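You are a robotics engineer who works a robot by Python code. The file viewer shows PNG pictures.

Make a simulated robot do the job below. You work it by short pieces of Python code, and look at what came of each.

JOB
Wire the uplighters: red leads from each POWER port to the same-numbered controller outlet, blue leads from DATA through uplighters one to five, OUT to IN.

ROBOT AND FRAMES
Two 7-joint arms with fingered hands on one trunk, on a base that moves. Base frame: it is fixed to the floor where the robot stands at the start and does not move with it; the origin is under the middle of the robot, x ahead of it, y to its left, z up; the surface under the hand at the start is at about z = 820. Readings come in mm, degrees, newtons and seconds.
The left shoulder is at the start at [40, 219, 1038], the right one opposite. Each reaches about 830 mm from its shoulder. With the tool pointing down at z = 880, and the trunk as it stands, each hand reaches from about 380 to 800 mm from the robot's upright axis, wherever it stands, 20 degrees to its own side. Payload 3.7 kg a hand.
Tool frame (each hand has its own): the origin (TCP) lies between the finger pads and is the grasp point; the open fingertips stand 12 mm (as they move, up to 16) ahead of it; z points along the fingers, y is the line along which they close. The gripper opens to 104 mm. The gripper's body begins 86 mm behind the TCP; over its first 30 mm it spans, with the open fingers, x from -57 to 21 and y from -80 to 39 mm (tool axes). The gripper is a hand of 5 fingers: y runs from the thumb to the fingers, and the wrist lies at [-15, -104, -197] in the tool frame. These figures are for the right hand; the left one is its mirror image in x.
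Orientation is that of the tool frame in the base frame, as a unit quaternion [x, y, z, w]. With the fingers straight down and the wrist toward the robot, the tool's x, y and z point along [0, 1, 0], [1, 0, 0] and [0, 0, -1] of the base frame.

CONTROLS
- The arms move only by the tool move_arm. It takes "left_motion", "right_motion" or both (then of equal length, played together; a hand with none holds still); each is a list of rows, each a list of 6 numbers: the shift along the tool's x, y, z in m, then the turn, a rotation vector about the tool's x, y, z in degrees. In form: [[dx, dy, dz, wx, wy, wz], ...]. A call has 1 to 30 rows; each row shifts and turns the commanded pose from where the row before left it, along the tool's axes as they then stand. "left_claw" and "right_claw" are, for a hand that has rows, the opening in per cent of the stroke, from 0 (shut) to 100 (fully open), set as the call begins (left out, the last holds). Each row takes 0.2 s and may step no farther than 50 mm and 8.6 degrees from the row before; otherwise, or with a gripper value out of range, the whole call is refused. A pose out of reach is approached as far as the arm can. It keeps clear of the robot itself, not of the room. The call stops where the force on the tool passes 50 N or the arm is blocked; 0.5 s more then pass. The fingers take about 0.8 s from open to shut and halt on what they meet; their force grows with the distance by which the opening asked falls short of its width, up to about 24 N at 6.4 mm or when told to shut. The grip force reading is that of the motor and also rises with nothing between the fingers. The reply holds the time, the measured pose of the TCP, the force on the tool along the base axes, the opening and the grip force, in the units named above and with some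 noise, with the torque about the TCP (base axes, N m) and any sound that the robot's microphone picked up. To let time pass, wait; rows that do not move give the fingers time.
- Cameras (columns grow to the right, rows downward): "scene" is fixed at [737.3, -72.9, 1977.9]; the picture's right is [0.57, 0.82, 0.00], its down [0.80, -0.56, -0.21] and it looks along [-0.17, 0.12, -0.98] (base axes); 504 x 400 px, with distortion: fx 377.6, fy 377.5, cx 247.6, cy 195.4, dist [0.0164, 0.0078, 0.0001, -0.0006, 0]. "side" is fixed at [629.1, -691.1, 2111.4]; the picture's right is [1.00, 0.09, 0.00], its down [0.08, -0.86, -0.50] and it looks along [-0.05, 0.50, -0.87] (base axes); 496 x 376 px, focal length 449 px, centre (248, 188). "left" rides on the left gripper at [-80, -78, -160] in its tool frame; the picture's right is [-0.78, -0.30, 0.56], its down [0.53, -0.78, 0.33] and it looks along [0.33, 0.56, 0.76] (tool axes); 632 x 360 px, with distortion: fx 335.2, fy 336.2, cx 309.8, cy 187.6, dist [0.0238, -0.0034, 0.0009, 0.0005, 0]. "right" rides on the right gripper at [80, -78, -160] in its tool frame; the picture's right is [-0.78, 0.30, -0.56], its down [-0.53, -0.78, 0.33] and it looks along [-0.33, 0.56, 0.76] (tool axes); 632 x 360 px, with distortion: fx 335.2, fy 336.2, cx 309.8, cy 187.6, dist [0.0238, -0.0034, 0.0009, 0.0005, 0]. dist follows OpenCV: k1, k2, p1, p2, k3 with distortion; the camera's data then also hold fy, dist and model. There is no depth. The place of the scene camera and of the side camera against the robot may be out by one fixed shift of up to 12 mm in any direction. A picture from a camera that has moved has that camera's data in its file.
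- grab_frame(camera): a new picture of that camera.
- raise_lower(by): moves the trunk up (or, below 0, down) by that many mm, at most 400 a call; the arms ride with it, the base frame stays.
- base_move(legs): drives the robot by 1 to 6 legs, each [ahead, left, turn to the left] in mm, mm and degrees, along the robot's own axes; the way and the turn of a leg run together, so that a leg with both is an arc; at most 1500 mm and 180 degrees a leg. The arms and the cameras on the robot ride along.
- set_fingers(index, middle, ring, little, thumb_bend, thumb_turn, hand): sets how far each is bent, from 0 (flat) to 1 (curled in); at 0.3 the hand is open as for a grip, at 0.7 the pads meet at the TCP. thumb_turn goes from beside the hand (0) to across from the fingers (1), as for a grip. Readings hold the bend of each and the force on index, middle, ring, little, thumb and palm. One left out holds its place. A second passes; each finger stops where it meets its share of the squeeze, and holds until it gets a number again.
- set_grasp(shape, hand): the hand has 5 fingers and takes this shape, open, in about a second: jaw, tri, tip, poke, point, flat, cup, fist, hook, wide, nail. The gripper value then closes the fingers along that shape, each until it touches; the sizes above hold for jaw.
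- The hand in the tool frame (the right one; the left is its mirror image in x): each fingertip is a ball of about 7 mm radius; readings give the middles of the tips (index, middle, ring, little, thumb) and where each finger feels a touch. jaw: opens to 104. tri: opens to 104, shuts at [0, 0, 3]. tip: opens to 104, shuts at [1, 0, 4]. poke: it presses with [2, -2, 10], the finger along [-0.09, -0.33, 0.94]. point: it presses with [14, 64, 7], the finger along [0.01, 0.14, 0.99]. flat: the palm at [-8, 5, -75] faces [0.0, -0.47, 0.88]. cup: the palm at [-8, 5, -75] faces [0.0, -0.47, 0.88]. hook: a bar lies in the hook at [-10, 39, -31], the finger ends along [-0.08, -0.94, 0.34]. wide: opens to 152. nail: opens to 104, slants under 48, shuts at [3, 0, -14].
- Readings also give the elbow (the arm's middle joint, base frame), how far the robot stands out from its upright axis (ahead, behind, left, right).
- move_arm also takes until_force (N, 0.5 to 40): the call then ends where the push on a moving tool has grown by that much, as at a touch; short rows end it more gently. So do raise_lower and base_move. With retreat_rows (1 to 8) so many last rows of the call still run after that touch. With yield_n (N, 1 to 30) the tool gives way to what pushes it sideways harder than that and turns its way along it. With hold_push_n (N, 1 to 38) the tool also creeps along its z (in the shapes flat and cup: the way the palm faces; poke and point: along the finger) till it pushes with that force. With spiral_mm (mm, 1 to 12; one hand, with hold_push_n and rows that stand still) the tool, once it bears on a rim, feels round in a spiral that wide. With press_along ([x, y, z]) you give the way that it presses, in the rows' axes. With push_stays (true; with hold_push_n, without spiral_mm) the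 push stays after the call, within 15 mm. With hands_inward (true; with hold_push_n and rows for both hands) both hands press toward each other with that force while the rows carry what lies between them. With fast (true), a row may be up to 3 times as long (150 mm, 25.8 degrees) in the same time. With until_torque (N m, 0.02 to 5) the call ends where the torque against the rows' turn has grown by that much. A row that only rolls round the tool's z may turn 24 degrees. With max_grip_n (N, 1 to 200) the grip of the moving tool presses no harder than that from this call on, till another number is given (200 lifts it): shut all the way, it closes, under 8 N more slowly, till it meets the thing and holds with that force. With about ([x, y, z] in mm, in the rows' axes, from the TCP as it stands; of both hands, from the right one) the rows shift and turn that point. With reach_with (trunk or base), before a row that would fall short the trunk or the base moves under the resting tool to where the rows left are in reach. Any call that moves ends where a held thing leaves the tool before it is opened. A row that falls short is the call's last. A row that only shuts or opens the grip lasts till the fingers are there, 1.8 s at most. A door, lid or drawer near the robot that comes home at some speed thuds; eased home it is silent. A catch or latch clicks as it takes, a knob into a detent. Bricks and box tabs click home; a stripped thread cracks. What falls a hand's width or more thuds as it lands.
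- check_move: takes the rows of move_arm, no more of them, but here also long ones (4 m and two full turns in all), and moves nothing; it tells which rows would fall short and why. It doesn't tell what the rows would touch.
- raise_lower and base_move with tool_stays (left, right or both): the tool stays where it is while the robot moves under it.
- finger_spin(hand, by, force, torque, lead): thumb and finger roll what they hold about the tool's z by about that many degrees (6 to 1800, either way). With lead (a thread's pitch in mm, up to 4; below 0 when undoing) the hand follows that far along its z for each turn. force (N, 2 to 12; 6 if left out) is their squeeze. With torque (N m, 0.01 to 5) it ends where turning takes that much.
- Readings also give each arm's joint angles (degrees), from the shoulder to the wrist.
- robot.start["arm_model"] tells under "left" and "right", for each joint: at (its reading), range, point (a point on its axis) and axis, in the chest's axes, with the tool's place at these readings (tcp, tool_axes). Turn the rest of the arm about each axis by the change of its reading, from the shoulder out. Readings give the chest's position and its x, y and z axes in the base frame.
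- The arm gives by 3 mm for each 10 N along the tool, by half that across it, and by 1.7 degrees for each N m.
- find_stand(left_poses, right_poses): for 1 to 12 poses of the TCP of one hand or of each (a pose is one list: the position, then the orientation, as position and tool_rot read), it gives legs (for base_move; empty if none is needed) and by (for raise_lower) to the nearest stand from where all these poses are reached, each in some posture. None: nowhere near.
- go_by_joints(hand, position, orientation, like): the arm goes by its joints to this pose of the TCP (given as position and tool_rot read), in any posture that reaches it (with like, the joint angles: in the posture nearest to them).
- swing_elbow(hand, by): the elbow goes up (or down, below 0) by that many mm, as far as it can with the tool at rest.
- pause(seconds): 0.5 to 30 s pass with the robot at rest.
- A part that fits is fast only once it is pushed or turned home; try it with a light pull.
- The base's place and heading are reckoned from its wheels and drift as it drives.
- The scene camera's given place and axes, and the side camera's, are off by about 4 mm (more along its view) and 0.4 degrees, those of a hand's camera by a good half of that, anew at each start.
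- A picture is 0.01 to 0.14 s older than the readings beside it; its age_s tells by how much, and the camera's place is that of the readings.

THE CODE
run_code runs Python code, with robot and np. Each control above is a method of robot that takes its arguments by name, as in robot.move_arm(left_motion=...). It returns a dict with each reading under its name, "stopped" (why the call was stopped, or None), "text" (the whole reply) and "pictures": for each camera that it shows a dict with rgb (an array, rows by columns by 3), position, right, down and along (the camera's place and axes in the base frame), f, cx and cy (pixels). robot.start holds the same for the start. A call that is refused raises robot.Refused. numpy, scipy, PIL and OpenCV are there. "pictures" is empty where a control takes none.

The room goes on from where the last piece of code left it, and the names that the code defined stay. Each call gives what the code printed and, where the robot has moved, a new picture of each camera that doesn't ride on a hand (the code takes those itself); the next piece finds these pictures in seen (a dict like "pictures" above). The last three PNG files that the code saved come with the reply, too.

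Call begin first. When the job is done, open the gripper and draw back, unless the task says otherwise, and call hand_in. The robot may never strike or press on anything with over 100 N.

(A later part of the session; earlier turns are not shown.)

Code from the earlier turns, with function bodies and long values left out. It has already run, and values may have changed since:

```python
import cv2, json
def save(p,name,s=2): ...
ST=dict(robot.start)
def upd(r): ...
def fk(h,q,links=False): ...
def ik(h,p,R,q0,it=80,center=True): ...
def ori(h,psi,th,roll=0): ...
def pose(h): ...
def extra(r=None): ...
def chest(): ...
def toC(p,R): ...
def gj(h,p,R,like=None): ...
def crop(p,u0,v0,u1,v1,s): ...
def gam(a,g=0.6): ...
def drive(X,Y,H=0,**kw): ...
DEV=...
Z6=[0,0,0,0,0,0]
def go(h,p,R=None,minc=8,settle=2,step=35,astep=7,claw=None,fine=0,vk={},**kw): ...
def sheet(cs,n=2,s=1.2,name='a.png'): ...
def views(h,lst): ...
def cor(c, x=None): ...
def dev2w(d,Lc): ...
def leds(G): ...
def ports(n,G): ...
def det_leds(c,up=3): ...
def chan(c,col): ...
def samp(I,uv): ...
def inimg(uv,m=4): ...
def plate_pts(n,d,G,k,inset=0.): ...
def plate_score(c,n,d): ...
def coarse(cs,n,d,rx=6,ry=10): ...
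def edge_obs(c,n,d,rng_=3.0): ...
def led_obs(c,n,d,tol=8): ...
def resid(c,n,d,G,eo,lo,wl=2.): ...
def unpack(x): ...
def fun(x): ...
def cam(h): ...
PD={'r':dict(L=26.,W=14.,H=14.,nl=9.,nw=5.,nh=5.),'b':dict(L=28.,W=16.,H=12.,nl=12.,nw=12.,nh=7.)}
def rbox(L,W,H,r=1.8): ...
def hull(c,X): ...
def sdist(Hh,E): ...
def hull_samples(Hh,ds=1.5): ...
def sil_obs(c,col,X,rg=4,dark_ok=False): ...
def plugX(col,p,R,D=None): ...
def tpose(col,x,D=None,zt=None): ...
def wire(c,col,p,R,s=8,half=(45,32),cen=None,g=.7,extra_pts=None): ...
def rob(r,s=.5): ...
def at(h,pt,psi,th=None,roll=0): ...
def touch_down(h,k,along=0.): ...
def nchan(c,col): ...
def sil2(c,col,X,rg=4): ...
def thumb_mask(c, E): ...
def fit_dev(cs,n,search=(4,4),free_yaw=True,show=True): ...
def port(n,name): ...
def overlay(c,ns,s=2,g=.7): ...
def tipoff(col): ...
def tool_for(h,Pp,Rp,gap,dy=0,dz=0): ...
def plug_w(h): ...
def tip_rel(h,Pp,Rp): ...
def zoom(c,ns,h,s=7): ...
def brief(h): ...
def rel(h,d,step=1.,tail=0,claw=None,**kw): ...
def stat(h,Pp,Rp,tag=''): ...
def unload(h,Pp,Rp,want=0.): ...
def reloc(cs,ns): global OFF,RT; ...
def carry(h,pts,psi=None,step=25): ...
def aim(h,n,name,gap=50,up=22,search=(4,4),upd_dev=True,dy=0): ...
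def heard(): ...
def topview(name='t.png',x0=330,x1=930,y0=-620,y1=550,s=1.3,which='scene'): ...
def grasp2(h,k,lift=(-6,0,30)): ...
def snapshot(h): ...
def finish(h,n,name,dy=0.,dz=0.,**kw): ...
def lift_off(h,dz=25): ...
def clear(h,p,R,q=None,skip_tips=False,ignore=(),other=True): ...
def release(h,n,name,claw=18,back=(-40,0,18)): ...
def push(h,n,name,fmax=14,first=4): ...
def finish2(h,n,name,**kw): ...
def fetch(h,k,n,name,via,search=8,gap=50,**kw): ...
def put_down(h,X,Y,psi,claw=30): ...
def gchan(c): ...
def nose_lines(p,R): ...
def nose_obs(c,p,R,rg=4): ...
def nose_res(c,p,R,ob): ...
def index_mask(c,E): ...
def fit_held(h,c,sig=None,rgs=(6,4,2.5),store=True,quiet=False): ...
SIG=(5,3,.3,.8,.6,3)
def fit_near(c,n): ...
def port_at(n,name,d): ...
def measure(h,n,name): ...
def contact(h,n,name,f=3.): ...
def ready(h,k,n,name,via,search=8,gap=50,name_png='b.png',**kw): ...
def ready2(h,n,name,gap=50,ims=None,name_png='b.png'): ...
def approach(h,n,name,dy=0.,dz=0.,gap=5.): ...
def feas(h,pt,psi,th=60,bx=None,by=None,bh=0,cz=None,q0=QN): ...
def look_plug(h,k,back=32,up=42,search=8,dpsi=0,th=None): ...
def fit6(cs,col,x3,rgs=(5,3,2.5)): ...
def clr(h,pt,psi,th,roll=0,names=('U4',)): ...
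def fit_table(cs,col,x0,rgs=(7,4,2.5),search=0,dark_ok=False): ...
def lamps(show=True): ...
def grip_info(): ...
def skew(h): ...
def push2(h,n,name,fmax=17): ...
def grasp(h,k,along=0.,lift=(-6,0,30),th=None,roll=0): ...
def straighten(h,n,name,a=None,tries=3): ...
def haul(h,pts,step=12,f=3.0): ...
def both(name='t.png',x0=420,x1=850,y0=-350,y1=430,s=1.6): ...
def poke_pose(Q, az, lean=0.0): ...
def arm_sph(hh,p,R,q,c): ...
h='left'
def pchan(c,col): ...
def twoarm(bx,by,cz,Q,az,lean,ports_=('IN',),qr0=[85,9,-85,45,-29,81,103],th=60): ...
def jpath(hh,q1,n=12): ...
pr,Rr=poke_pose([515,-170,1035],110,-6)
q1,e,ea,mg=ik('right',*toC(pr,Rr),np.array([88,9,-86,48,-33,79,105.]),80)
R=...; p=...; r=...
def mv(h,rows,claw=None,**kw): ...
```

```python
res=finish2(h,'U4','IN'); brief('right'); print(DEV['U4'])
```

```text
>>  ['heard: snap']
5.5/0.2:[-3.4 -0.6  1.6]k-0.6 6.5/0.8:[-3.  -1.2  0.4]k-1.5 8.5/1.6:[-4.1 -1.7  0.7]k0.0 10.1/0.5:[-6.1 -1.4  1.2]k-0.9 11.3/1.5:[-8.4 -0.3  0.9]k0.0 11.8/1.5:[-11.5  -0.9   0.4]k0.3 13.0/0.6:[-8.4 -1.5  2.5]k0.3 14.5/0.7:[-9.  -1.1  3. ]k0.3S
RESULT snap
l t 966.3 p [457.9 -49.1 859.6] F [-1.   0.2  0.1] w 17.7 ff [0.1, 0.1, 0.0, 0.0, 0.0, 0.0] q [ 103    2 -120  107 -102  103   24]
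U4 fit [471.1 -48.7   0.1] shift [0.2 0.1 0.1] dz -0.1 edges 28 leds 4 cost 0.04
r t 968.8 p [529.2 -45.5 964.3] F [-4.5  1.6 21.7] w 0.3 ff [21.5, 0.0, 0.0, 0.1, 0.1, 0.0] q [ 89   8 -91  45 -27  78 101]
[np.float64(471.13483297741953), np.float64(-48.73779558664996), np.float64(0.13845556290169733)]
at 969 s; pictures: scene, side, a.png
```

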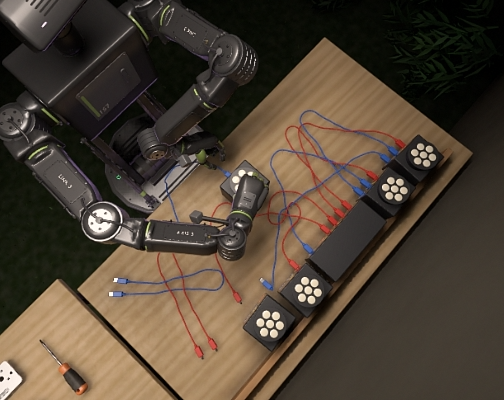

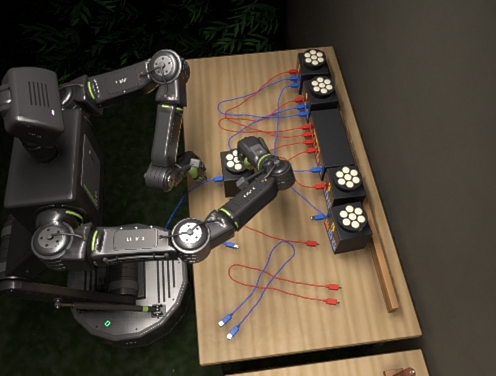

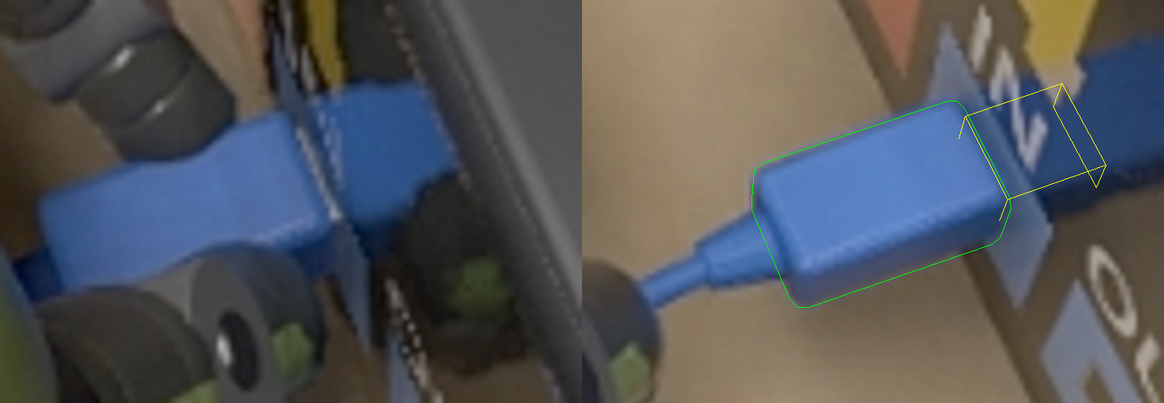

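```python
rel('right',[0,0,30],step=10,tail=1); brief('right')
go('right',*poke_pose([520,-120,1035],110,-6),settle=0,minc=3)
go('right',*poke_pose([505,-200,1040],110,-6),settle=0)
QRP=[141.3, 52.4, -118.4, 132.2, -101.0, 108.0, -12.5]
def rpark(dx=0,dy=0,dz=0):
    c,C=chest(); f=fk('right',np.array(QRP)); p=C@f[0]+c+[dx,dy,dz]; R=C@f[1]
    q1,e,ea,mg=ik('right',*toC(p,R),np.array(QRP),80); w=min([o[1] for o in jpath('right',q1)]); print('rpark',np.round(p),e,mg,w)
    if w[0]<25 or e>2: raise RuntimeError('no')
    gj('right',p,R,q1)
rpark(-30,-40,20); brief('right')
for b in [(23,-120),(78,-160),(78,-235),(60,-280)]:
    print(b,[feas(h,pt,psi,60,*b,cz=cz)[0] for cz in (1110,1160) for pt,psi in [([719,-302,828],-12),([660,-150,885],0),([650,0,885],0),([600,90,885],0),([420,80,875],0)]])
both('t.png',330,850,-420,200,1.6)
```

```text
r t 969.8 p [532.6 -48.  980.4] F [ 0.8 -0.3  0.6] w 0.3 ff [0.0, 0.0, 0.1, 0.1, 0.0, 0.0] q [ 91   8 -91  46 -27  79 104]
rpark [ 414. -457. 1101.] 0.8608899532138656 0.0 (74.4, 'other', 2)
  >> None []
r t 975.9 p [ 413.8 -455.7 1101.3] F [ 0.4 -0.2  0.9] w 0.3 ff [0.0, 0.0, 0.0, 0.0, 0.0, 0.0] q [ 141   65 -110  136 -103  116  -23]
(23, -120) [None, 0, 23, 22, 11, None, None, 25, 24, 14]
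(78, -160) [None, 15, 21, 19, None, None, 14, 22, 20, 2]
(78, -235) [None, 20, 22, 19, None, None, 21, 24, 22, None]
(60, -280) [7, 22, 24, 23, None, 2, 23, 27, 25, 3]
at 976 s; pictures: scene, side, t.png
```

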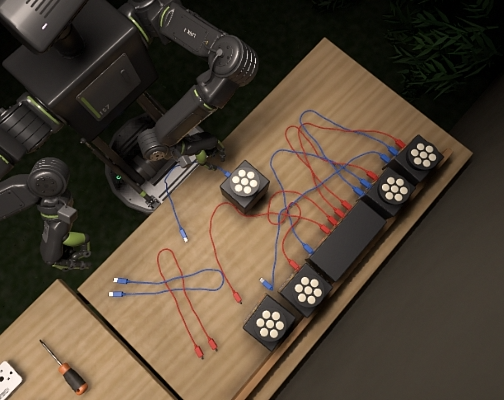

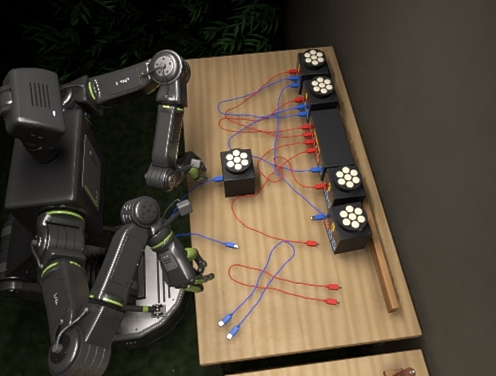

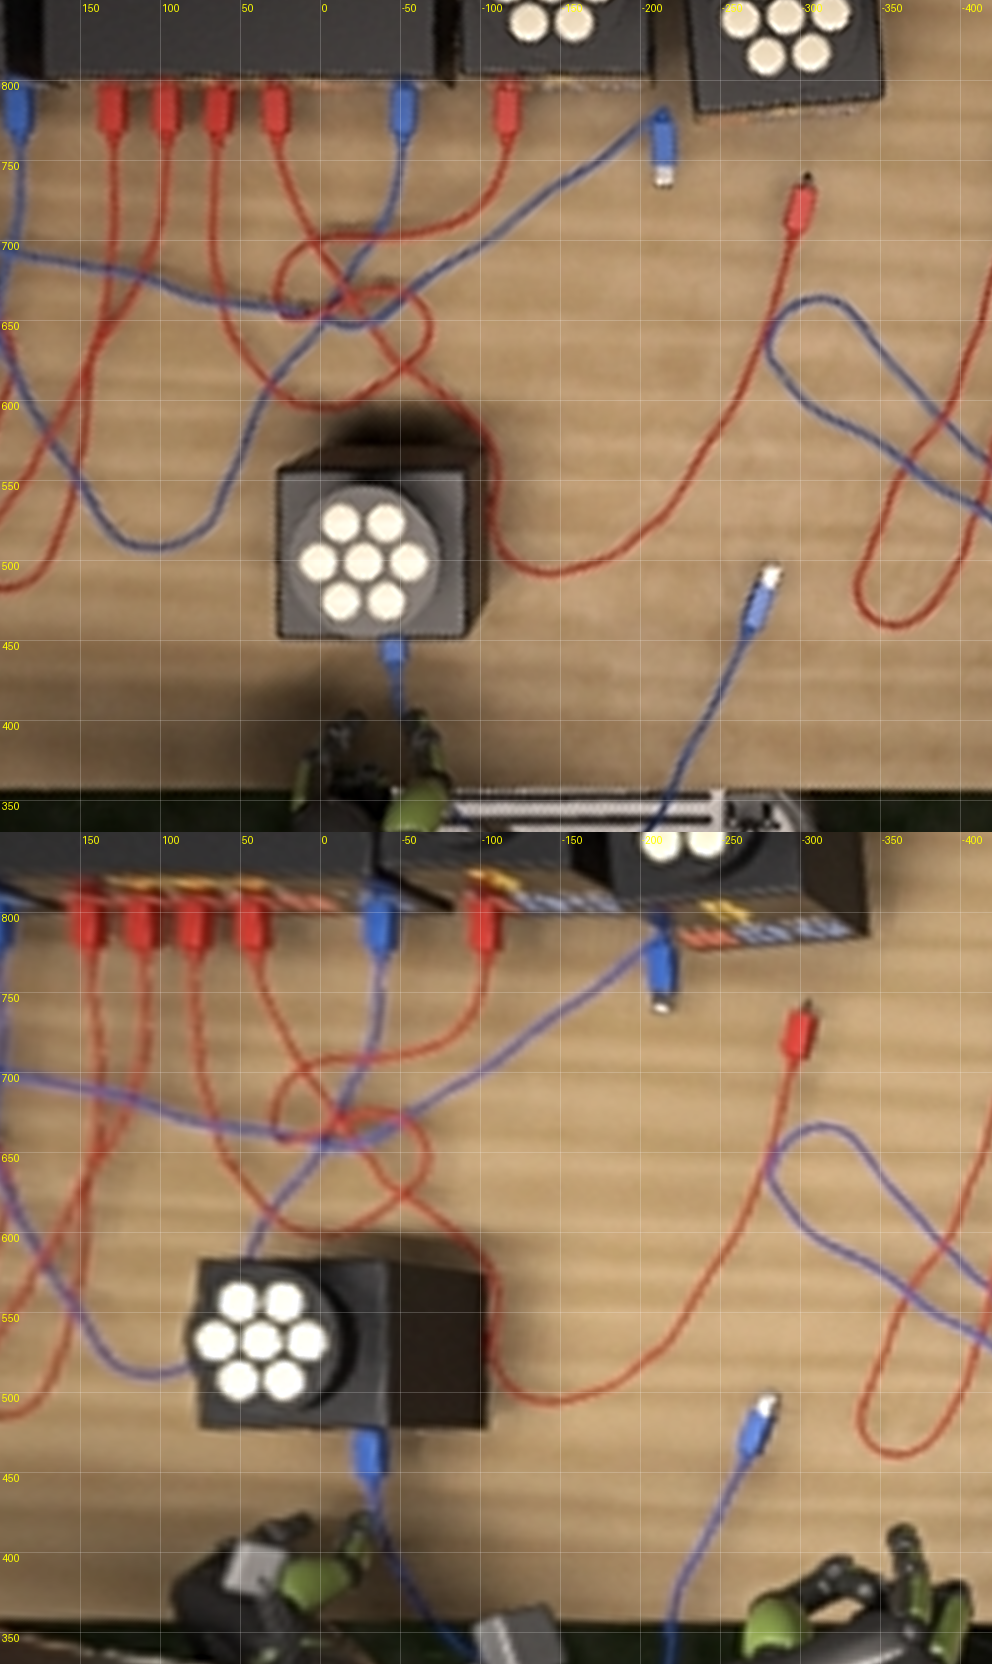

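```python
for b in [(70,-330),(70,-360),(78,-345)]:
    print(b,[feas(h,pt,psi,60,*b,cz=1130)[0] for pt,psi in [([719,-302,828],-12),([690,-305,862],-12),([660,-150,885],0),([650,0,885],0),([600,90,885],0)]])
go(h,[425,-45,940],ori(h,-5,60),settle=0)
go(h,[500,-40,1030],ori(h,-15,55),settle=0)
drive(70,-345)
go(h,[715,-190,935],ori(h,-5,50),settle=3); c=cam(h); reloc([c],['U3','C','U5']); brief(h)
save(overlay(cam(h),['U3','C','U5']),'a.png',1)
```

```text
(70, -330) [18, 21, 23, 26, 24]
(70, -360) [23, 26, 23, 28, 23]
(78, -345) [21, 24, 23, 26, 23]
drive [  70.2 -344.9   -0.6] None []
reloc [-2.5 -2.6  0.3] [('U3', 53, 7), ('C', 43, 0), ('U5', 0, 1)] 0.38
l t 983.9 p [ 715.8 -188.1  936.6] F [ 0.  -0.3  0. ] w 19.7 ff [0.0, 0.0, 0.0, 0.0, 0.0, 0.0] q [ 110   15 -126   85 -117   83   -7]
at 984 s; pictures: scene, side, a.png
```

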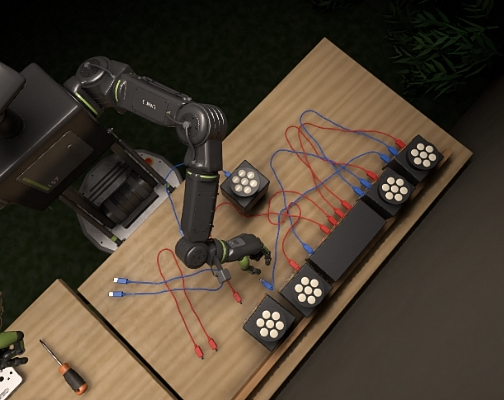

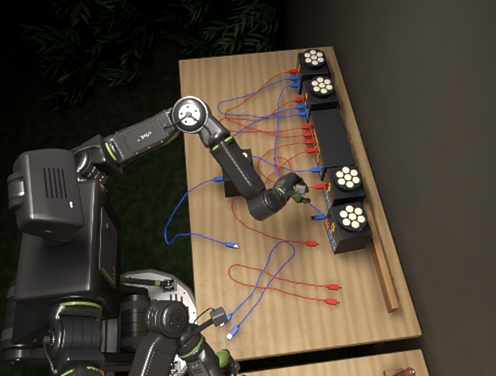

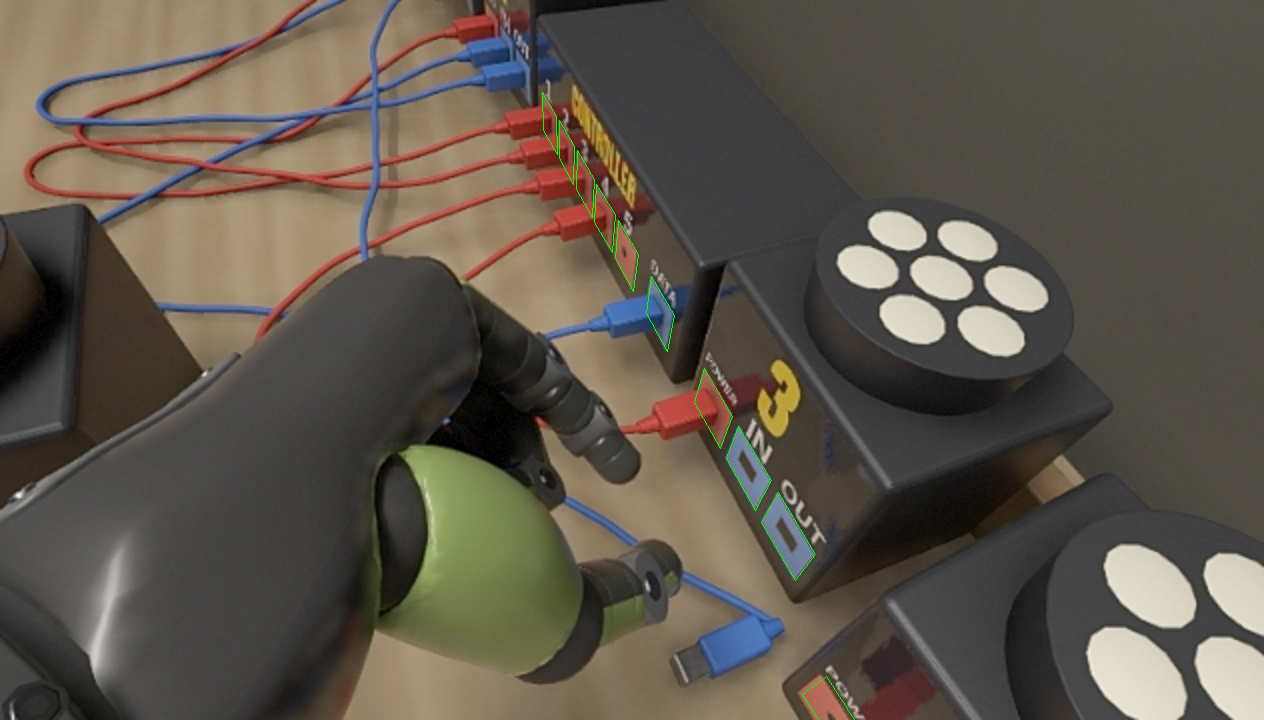

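```python
c,w=look_plug(h,'RD2',search=10); save(c,'a.png',1.6); save(w,'b.png',1)
```

```text
RD2 fit [ 720.9 -298.6  -15. ] n 76 cost 0.04 shift [ 1.9  3.4 -3. ]
at 986 s; pictures: scene, side, a.png, b.png
```

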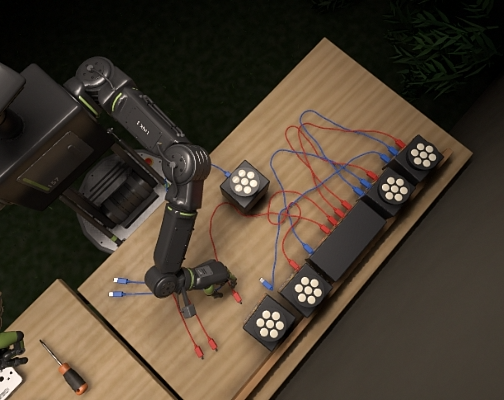

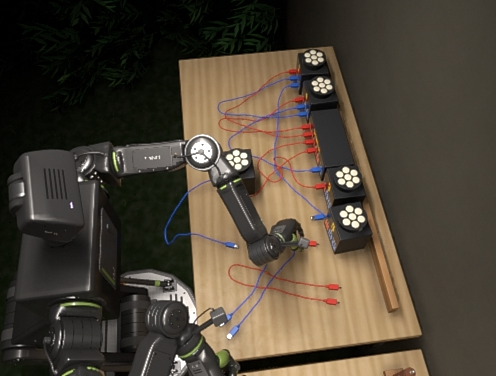

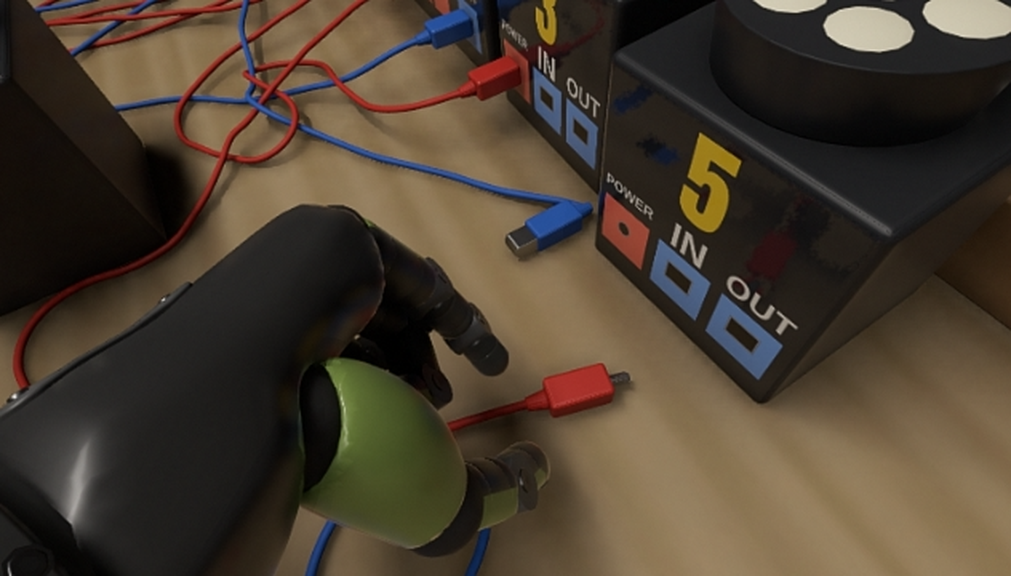

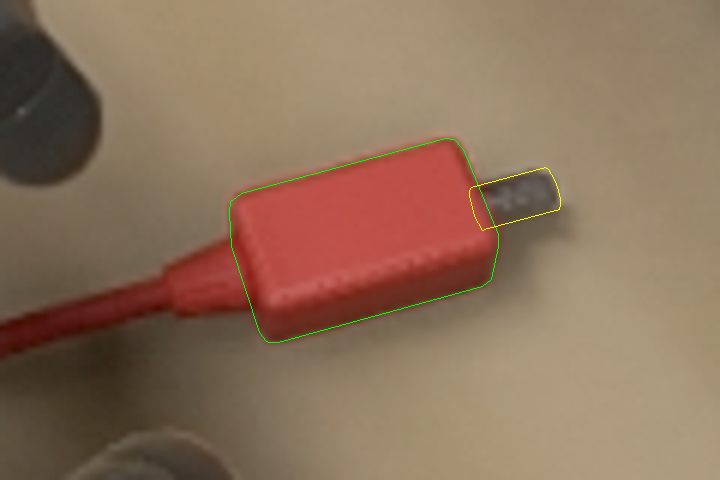

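```python
c,w=grasp(h,'RD2',lift=(-4,0,35))
haul(h,[(715,-240,890,-5),(715,-130,900,0),(715,-20,900,0),(700,80,895,0)],step=18)
save(w,'b.png',1); both('t.png',330,850,-420,250,1.4)
```

```text
>> stopped in row 10 (force) 
touch: pinch [ 1.4  0.7 10.1] [None, None, None, None, [5.6, -22.6, 12.2]]
closed F [ 0.1 -0.4  1.5]
l t 995.1 p [ 717.6 -297.9  865.7] F [-0.5  1.  -0.3] w 9.0 ff [10.6, 0.1, 0.1, 0.0, 10.7, 0.0] q [  98    1 -119   67 -116   83  -21]
[[-1.3, 7.1, 4.5], None, None, None, [-0.7, -8.3, 2.6]]
held fit [-1.7  0.5 -0.  -0.   0.   0.1] n 68 0 cost 0.013
l t 1013.6 p [700.6  79.  899.6] F [-0.4 -0.3 -0.4] w 11.0 ff [10.2, 0.0, 0.0, 0.1, 10.1, 0.1] q [ 106   47 -124   83 -125   74  -34]
at 1014 s; pictures: scene, side, b.png, t.png
```

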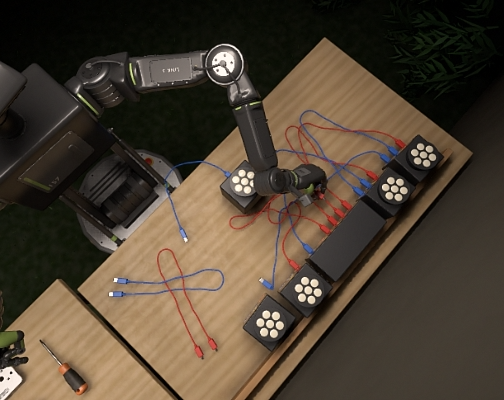

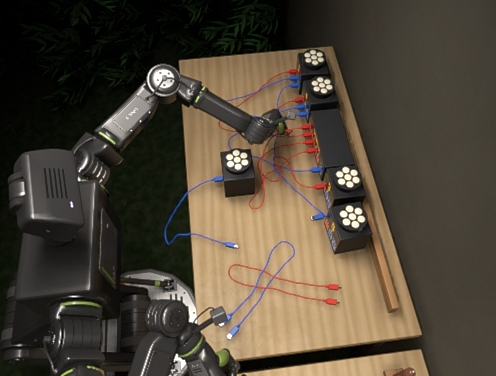

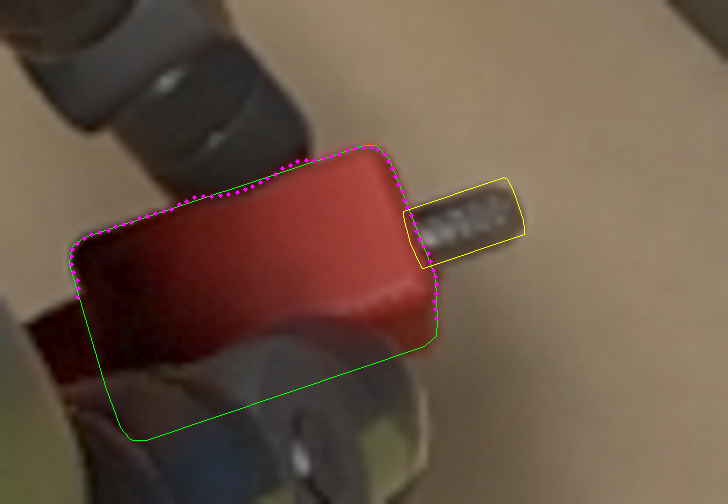

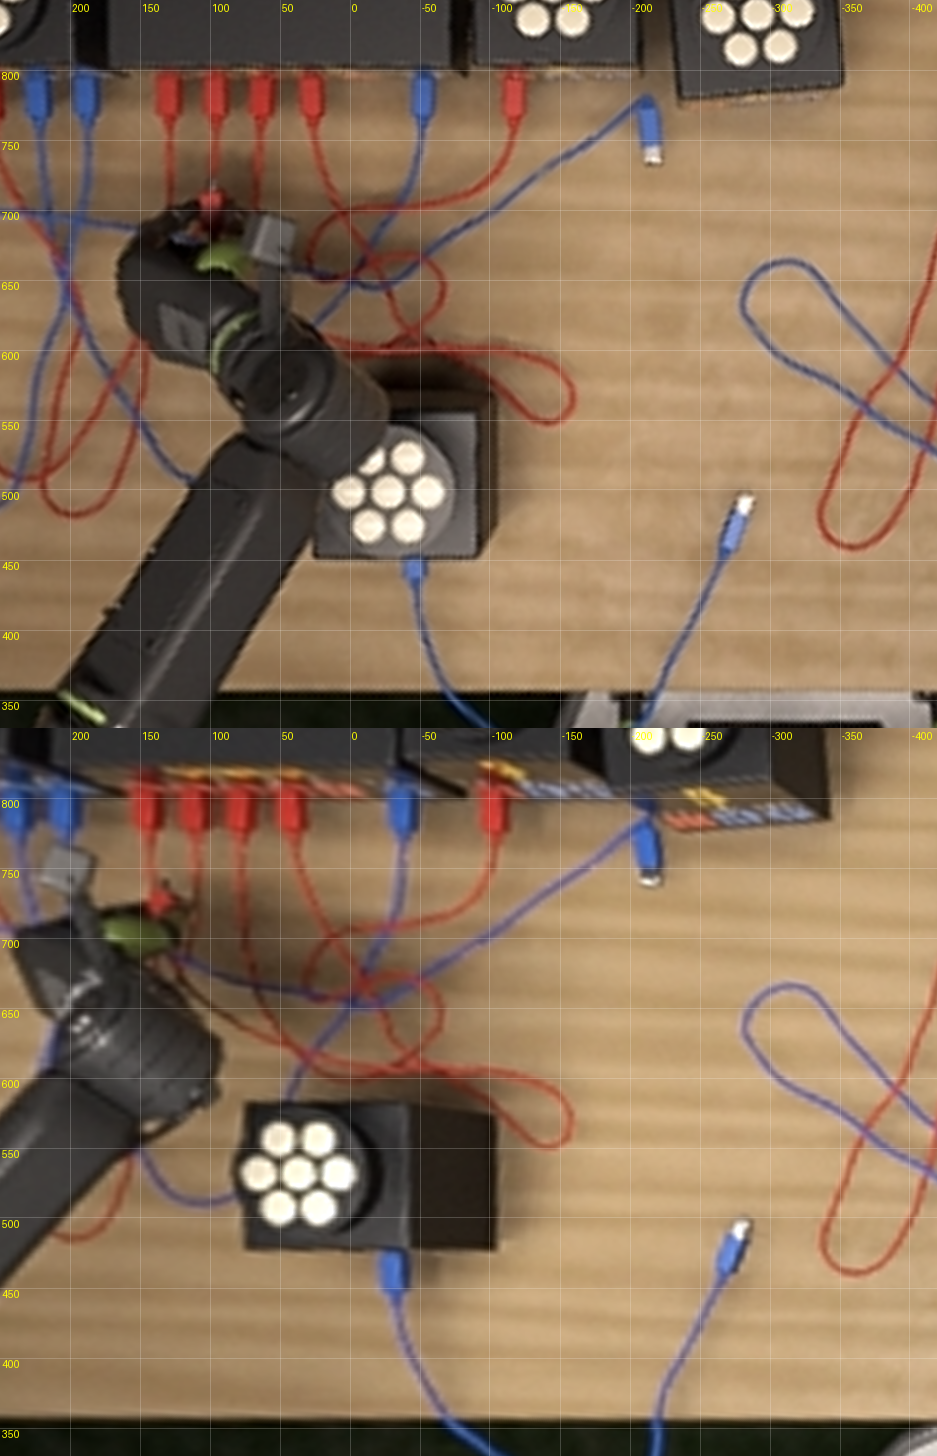

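```python
drive(23,-120,tool_stays='left'); brief(h)
haul(h,[(640,130,890,5),(530,130,885,5),(440,105,880,0),(400,60,880,0)],step=18)
c=cam(h); w=fit_held(h,c,sig=SIG)
save(c,'a.png',1.6); both('t.png',330,850,-420,250,1.4)
```

```text
drive [  21.7 -117.7    0.1] None ['left_touch: [[-2.3, 6.9, 3.5], -, -, -, [-1.2, -8.6, 2.8]]']
l t 1019.0 p [705.5  81.1 900.6] F [ 0.4 -0.6 -0.2] w 11.0 ff [10.1, 0.0, 0.1, 0.0, 10.1, 0.1] q [  98   14 -116   62 -117   86  -28]
l t 1035.4 p [400.3  59.  884. ] F [-0.6  0.1 -0.8] w 11.1 ff [10.0, 0.0, 0.1, 0.0, 10.1, 0.0] q [ 110   20 -124  134 -105  104   32]
held fit [ 0.6  0.9 -0.  -0.  -0.1  5.9] n 70 0 cost 0.102
at 1035 s; pictures: scene, side, a.png, t.png
```

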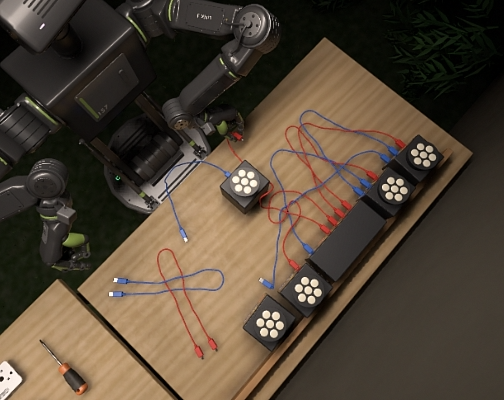

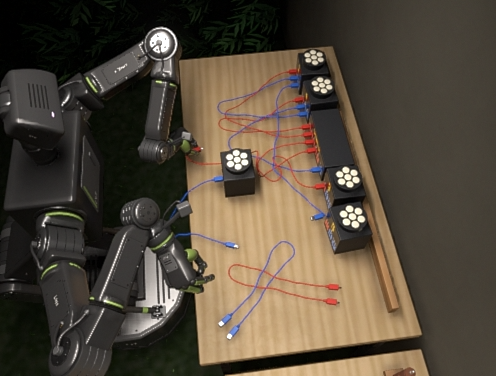

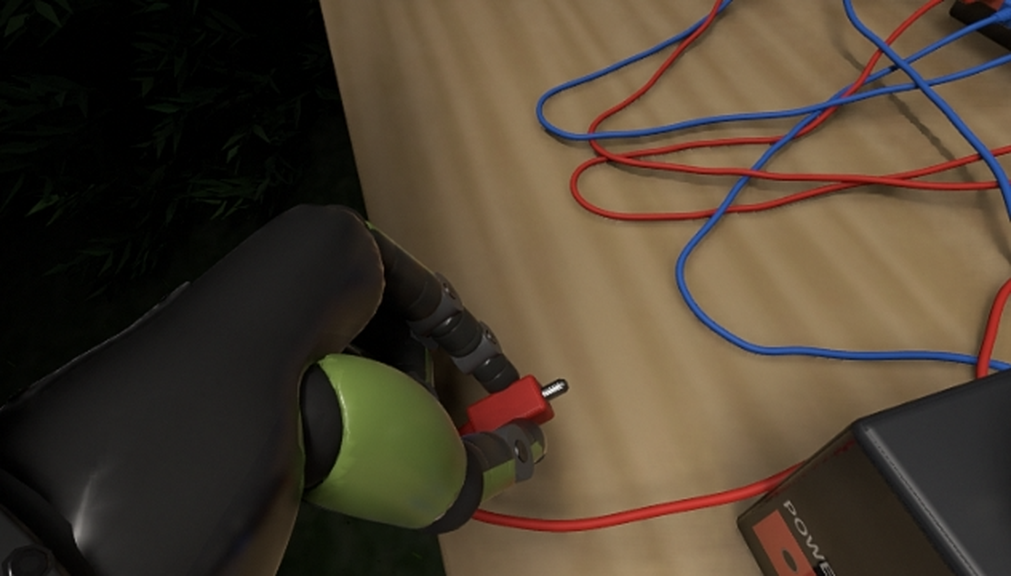

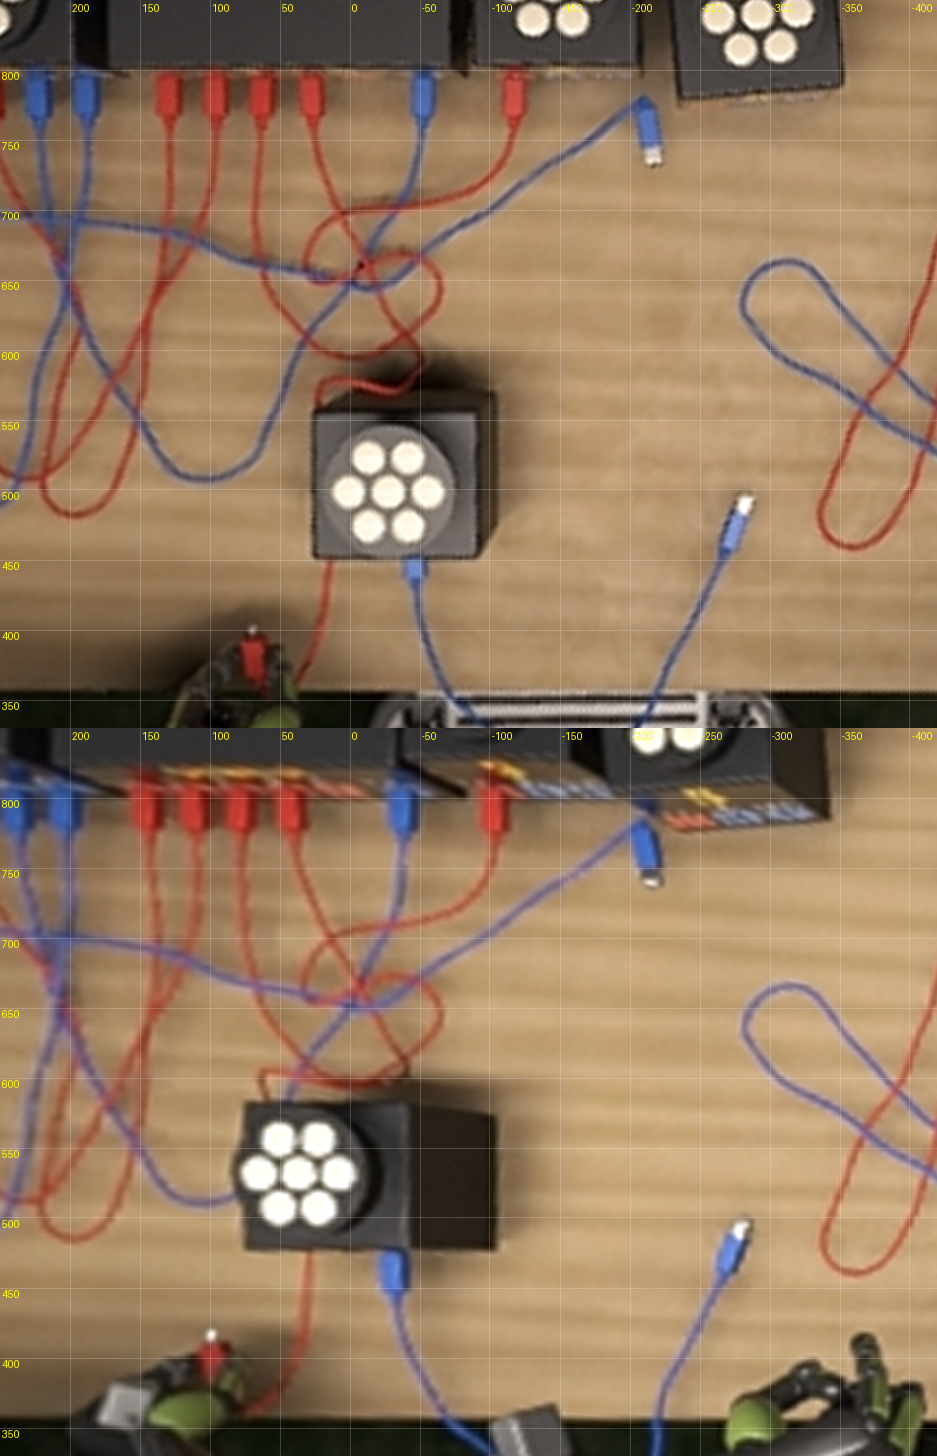

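```python
haul(h,[(412,50,925,0),(412,-5,925,0),(410,-40,915,0)],step=15)
c1=cam(h); s1=crop(cam('side'),160,110,280,220,5)
haul(h,[(402,-35,885,0),(402,-15,875,0)],step=12)
c2=cam(h); s2=crop(cam('side'),160,110,280,220,5)
sheet([c1,c2],2,1.2,'a.png'); sheet([s1,s2],2,1,'b.png')
```

```text
l t 1042.7 p [408.1 -43.4 921.9] F [ 1.1 -0.1  0.3] w 11.1 ff [10.2, 0.0, 0.0, 0.0, 10.0, 0.0] q [ 116    4 -115  123  -92  102   27]
l t 1046.4 p [398.5 -17.  879.2] F [0.  0.5 0.7] w 11.1 ff [10.0, 0.0, 0.1, 0.0, 10.0, 0.1] q [ 112    5 -122  128  -99   99   33]
at 1046 s; pictures: scene, side, a.png, b.png
```

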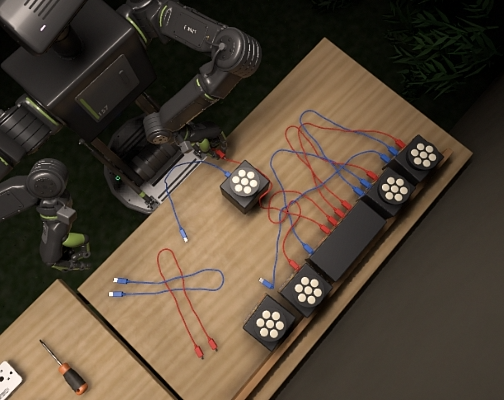

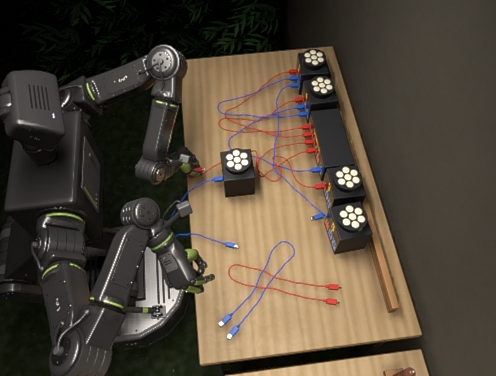

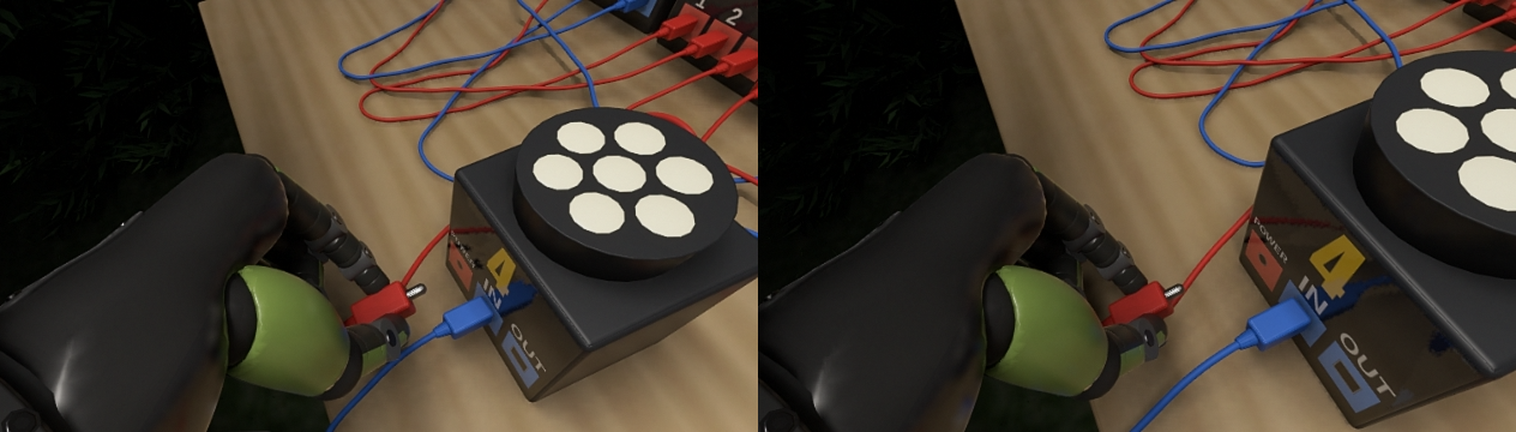

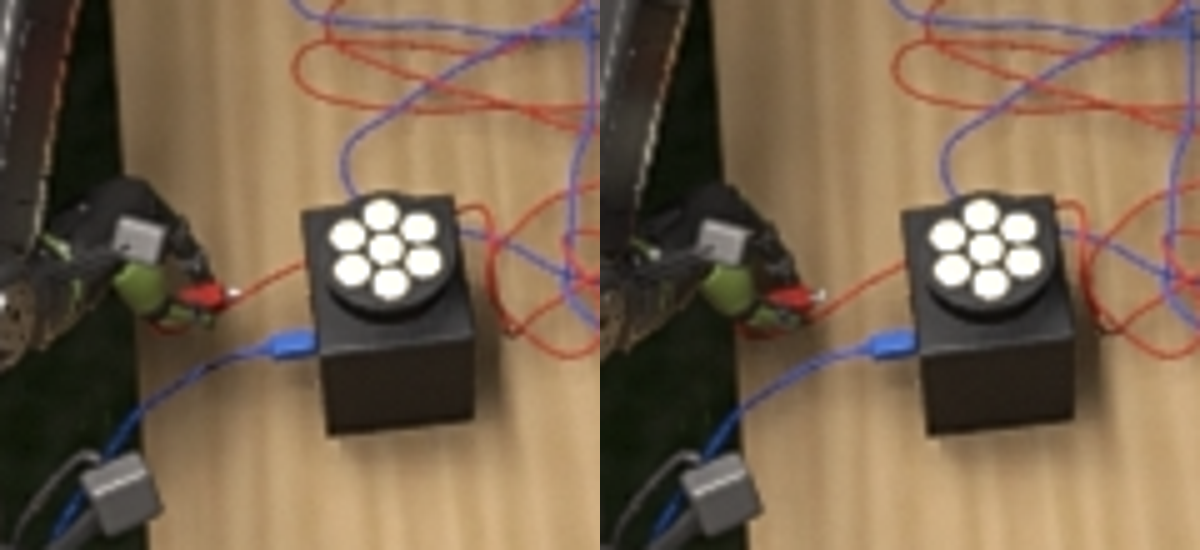

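```python
haul(h,[(435,2,890,0),(437,8,845,0),(430,30,842,0),(402,10,858,0),(402,-15,875,0)],step=10,f=2.5)
c2=cam(h); s2=crop(cam('side'),160,110,280,220,5); s1=crop(cam('scene'),180,110,300,220,5)
save(c2,'a.png',1.6); sheet([s1,s2],2,1,'b.png')
```

```text
l t 1056.7 p [401.3 -16.6 880.8] F [ 0.7 -0.2  0.1] w 11.1 ff [10.1, 0.0, 0.0, 0.0, 10.0, 0.0] q [ 111    6 -120  128 -100  101   32]
at 1057 s; pictures: scene, side, a.png, b.png
```

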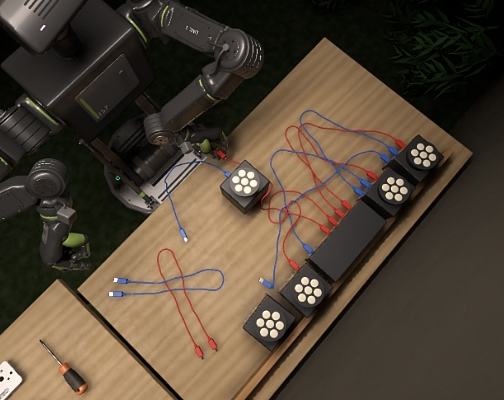

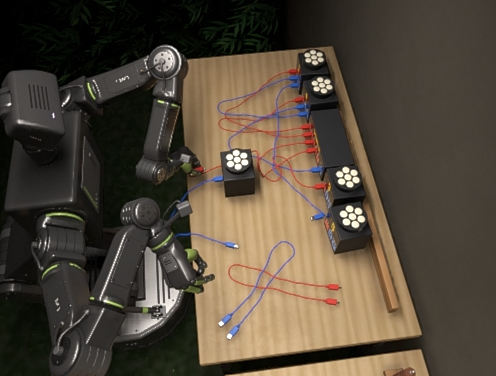

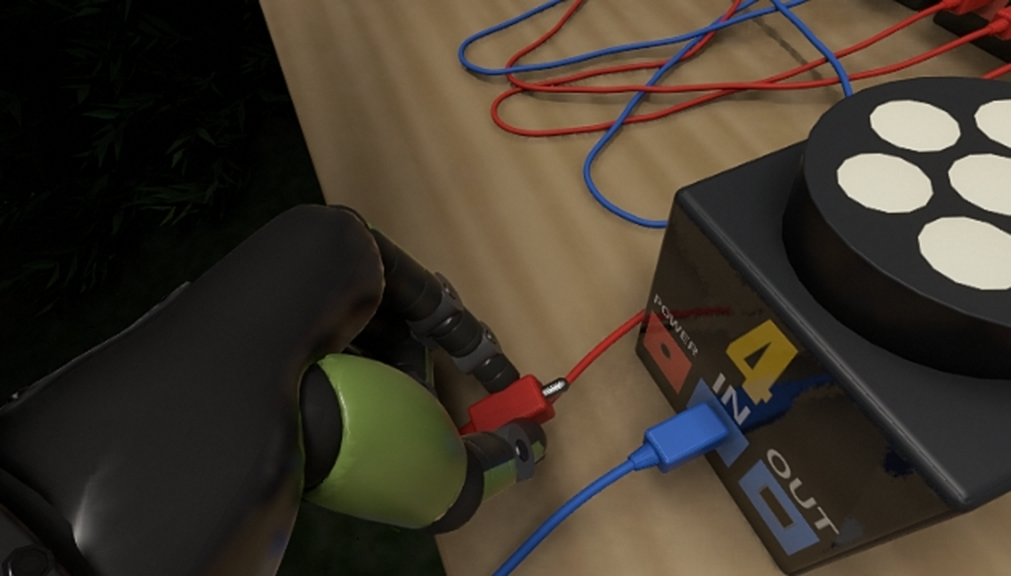

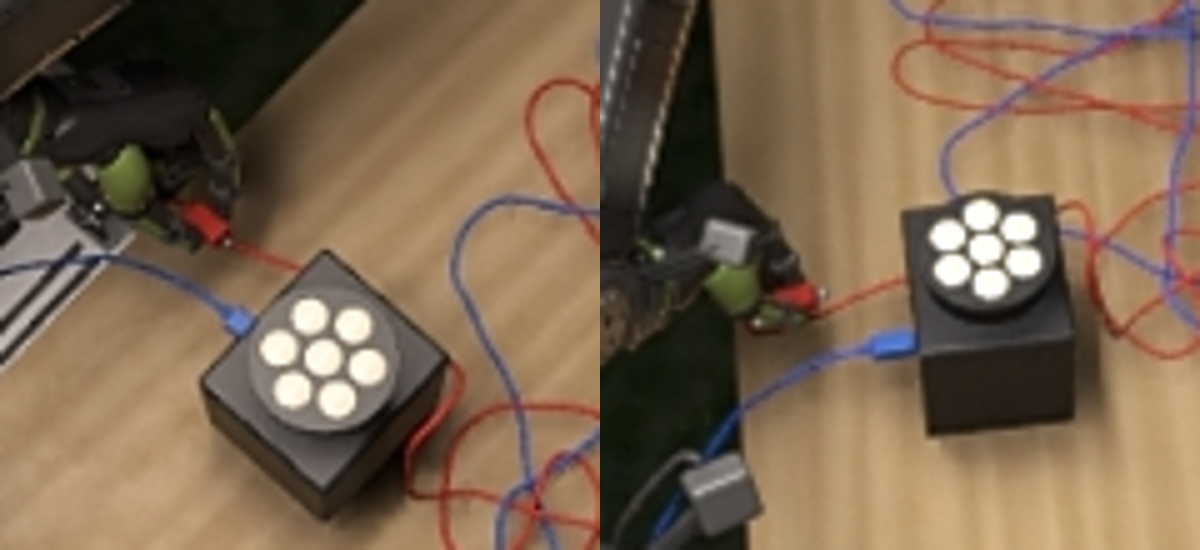

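```python
def hold4(lean=-3,n=20):
    if ST['right_shape']!='poke': upd(robot.set_grasp(shape='poke',hand='right'))
    X,Y,_=dev2w(DEV['U4'],[56,0,956])
    pr,Rr=poke_pose([515,-170,1035],110,lean)
    q1,e,ea,mg=ik('right',*toC(pr,Rr),np.array([88,9,-86,48,-33,79,105.]),80); w=min([o[1] for o in jpath('right',q1)]); print(e,mg,w)
    if w[0]<35 or e>2: raise RuntimeError('no')
    gj('right',pr,Rr,q1)
    go('right',*poke_pose([X,Y,1010],110,lean),settle=0,step=25)
    go('right',*poke_pose([X,Y,972],110,lean),settle=2,step=15,minc=2)
    r=rel('right',[0,0,-24],step=2,until_force=2.5)
    if not r['stopped']: raise RuntimeError('no touch')
    mv('right',[Z6]*8,hold_push_n=n,push_stays=True); brief('right')
def unhold4():
    rel('right',[0,0,30],step=10,tail=1)
    go('right',*poke_pose([520,-120,1035],110,-6),settle=0,minc=3)
    go('right',*poke_pose([505,-200,1040],110,-6),settle=0)
    rpark(-10,-20,10)
mv(h,[Z6]*2); reloc([cam(h)],['U4'])
hold4()
ready2(h,'U4','POWER',gap=45); brief('right'); print(DEV['U4'])
```

```text
reloc [ 5.2  0.9 -0.3] [('U4', 42, 2)] 0.5
2.340480746738735e-13 27.978850798600675 (101.2, 'U4lamp', 0)
  >> None ['left_touch: [[-2.0, 7.9, 4.1], -, -, -, [-2.0, -7.9, 2.6]]']
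  >> stopped in row 11 (force) 
r t 1068.2 p [530.6 -50.2 963.5] F [-1.7  0.8 19.3] w 0.3 ff [19.3, 0.0, 0.0, 0.0, 0.0, 0.0] q [ 89   9 -90  47 -30  77 102]
held fit [ 0.7 -0.3 -0.  -0.  -0.1  6.4] n 65 0 cost 0.125
U4 fit [471.5 -46.4  -0.2] shift [ 0.4  2.4 -0.3] dz -0.29 edges 45 leds 2 cost 0.06
  seen: tip [-10.5  -1.2   1. ] ang [-0.1 -0.2 -0.4] dev shift [-0.7 -0.3] 31
  seen: tip [-7.4  0.3  0.8] ang [-0.1 -0.1 -2.6] dev shift [-0.6  0.9] 26
  >> stopped in row 11 (force) 
first tip [-1.2  1.8 -1.3] F [-3.   0.4 -0.9] ff [16.2, 0.0, 0.1, 0.0, 15.6, 0.0] w 10.8
  seen: tip [ 0.5  2.1 -1.3] ang [-0.2 -0.  -2.6] dev shift [ 0.1 -1.3] 23
r t 1077.2 p [529.1 -48.8 963.6] F [-0.8  4.2 20.6] w 0.3 ff [20.8, 0.0, 0.1, 0.0, 0.0, 0.0] q [ 89   9 -91  48 -30  77 103]
[np.float64(471.5439795545284), np.float64(-46.34834315864366), np.float64(-0.17822915188273028)]
at 1077 s; pictures: scene, side, b.png
```

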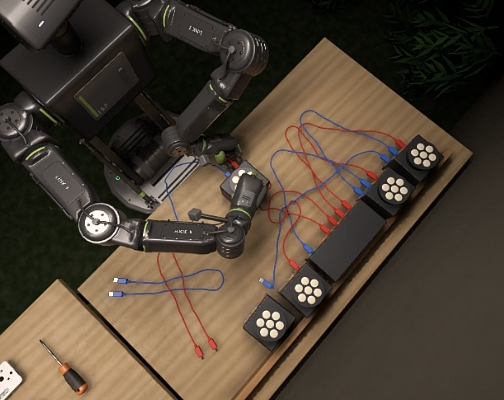

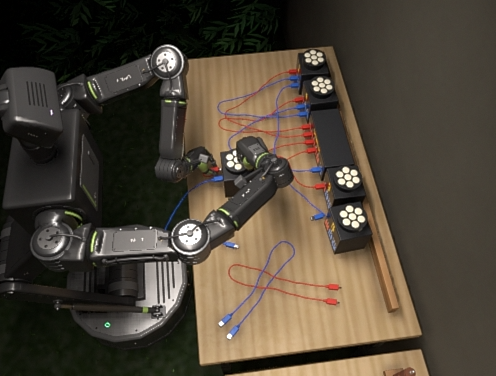

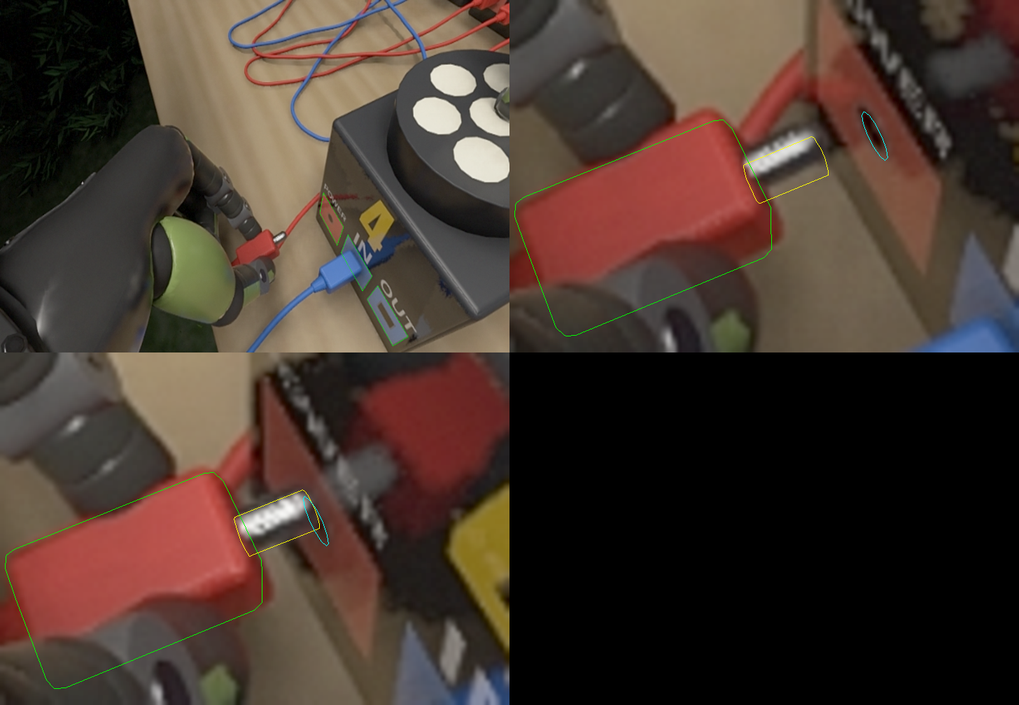

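```python
Pp,Rp=port('U4','POWER')
rel(h,[-12,0,0],step=4); go(h,*tool_for(h,Pp,Rp,48,0,25),settle=3,step=12,minc=4)
cl=cam(h); cr=cam('right')
print(SIG, PD)
p,R=plug_w(h)
sheet([wire(cl,'r',p,R,8,(45,30)),wire(cr,'r',p,R,8,(45,30))],2,1,'a.png'); brief('right')
save(gam(cr['rgb']),'b.png',1.5)
```

```text
(5, 3, 0.3, 0.8, 0.6, 3) {'r': {'L': 28.0, 'W': 14.6, 'H': 13.0, 'nl': 9.0, 'nw': 5.0, 'nh': 5.0}, 'b': {'L': 28.0, 'W': 15.7, 'H': 13.0, 'nl': 13.0, 'nw': 11.5, 'nh': 7.0}}
r t 1081.9 p [529.1 -48.9 963.6] F [-1.5  3.4 21. ] w 0.3 ff [20.8, 0.0, 0.0, 0.0, 0.1, 0.0] q [ 89   9 -91  48 -30  77 103]
at 1082 s; pictures: scene, side, a.png, b.png
```

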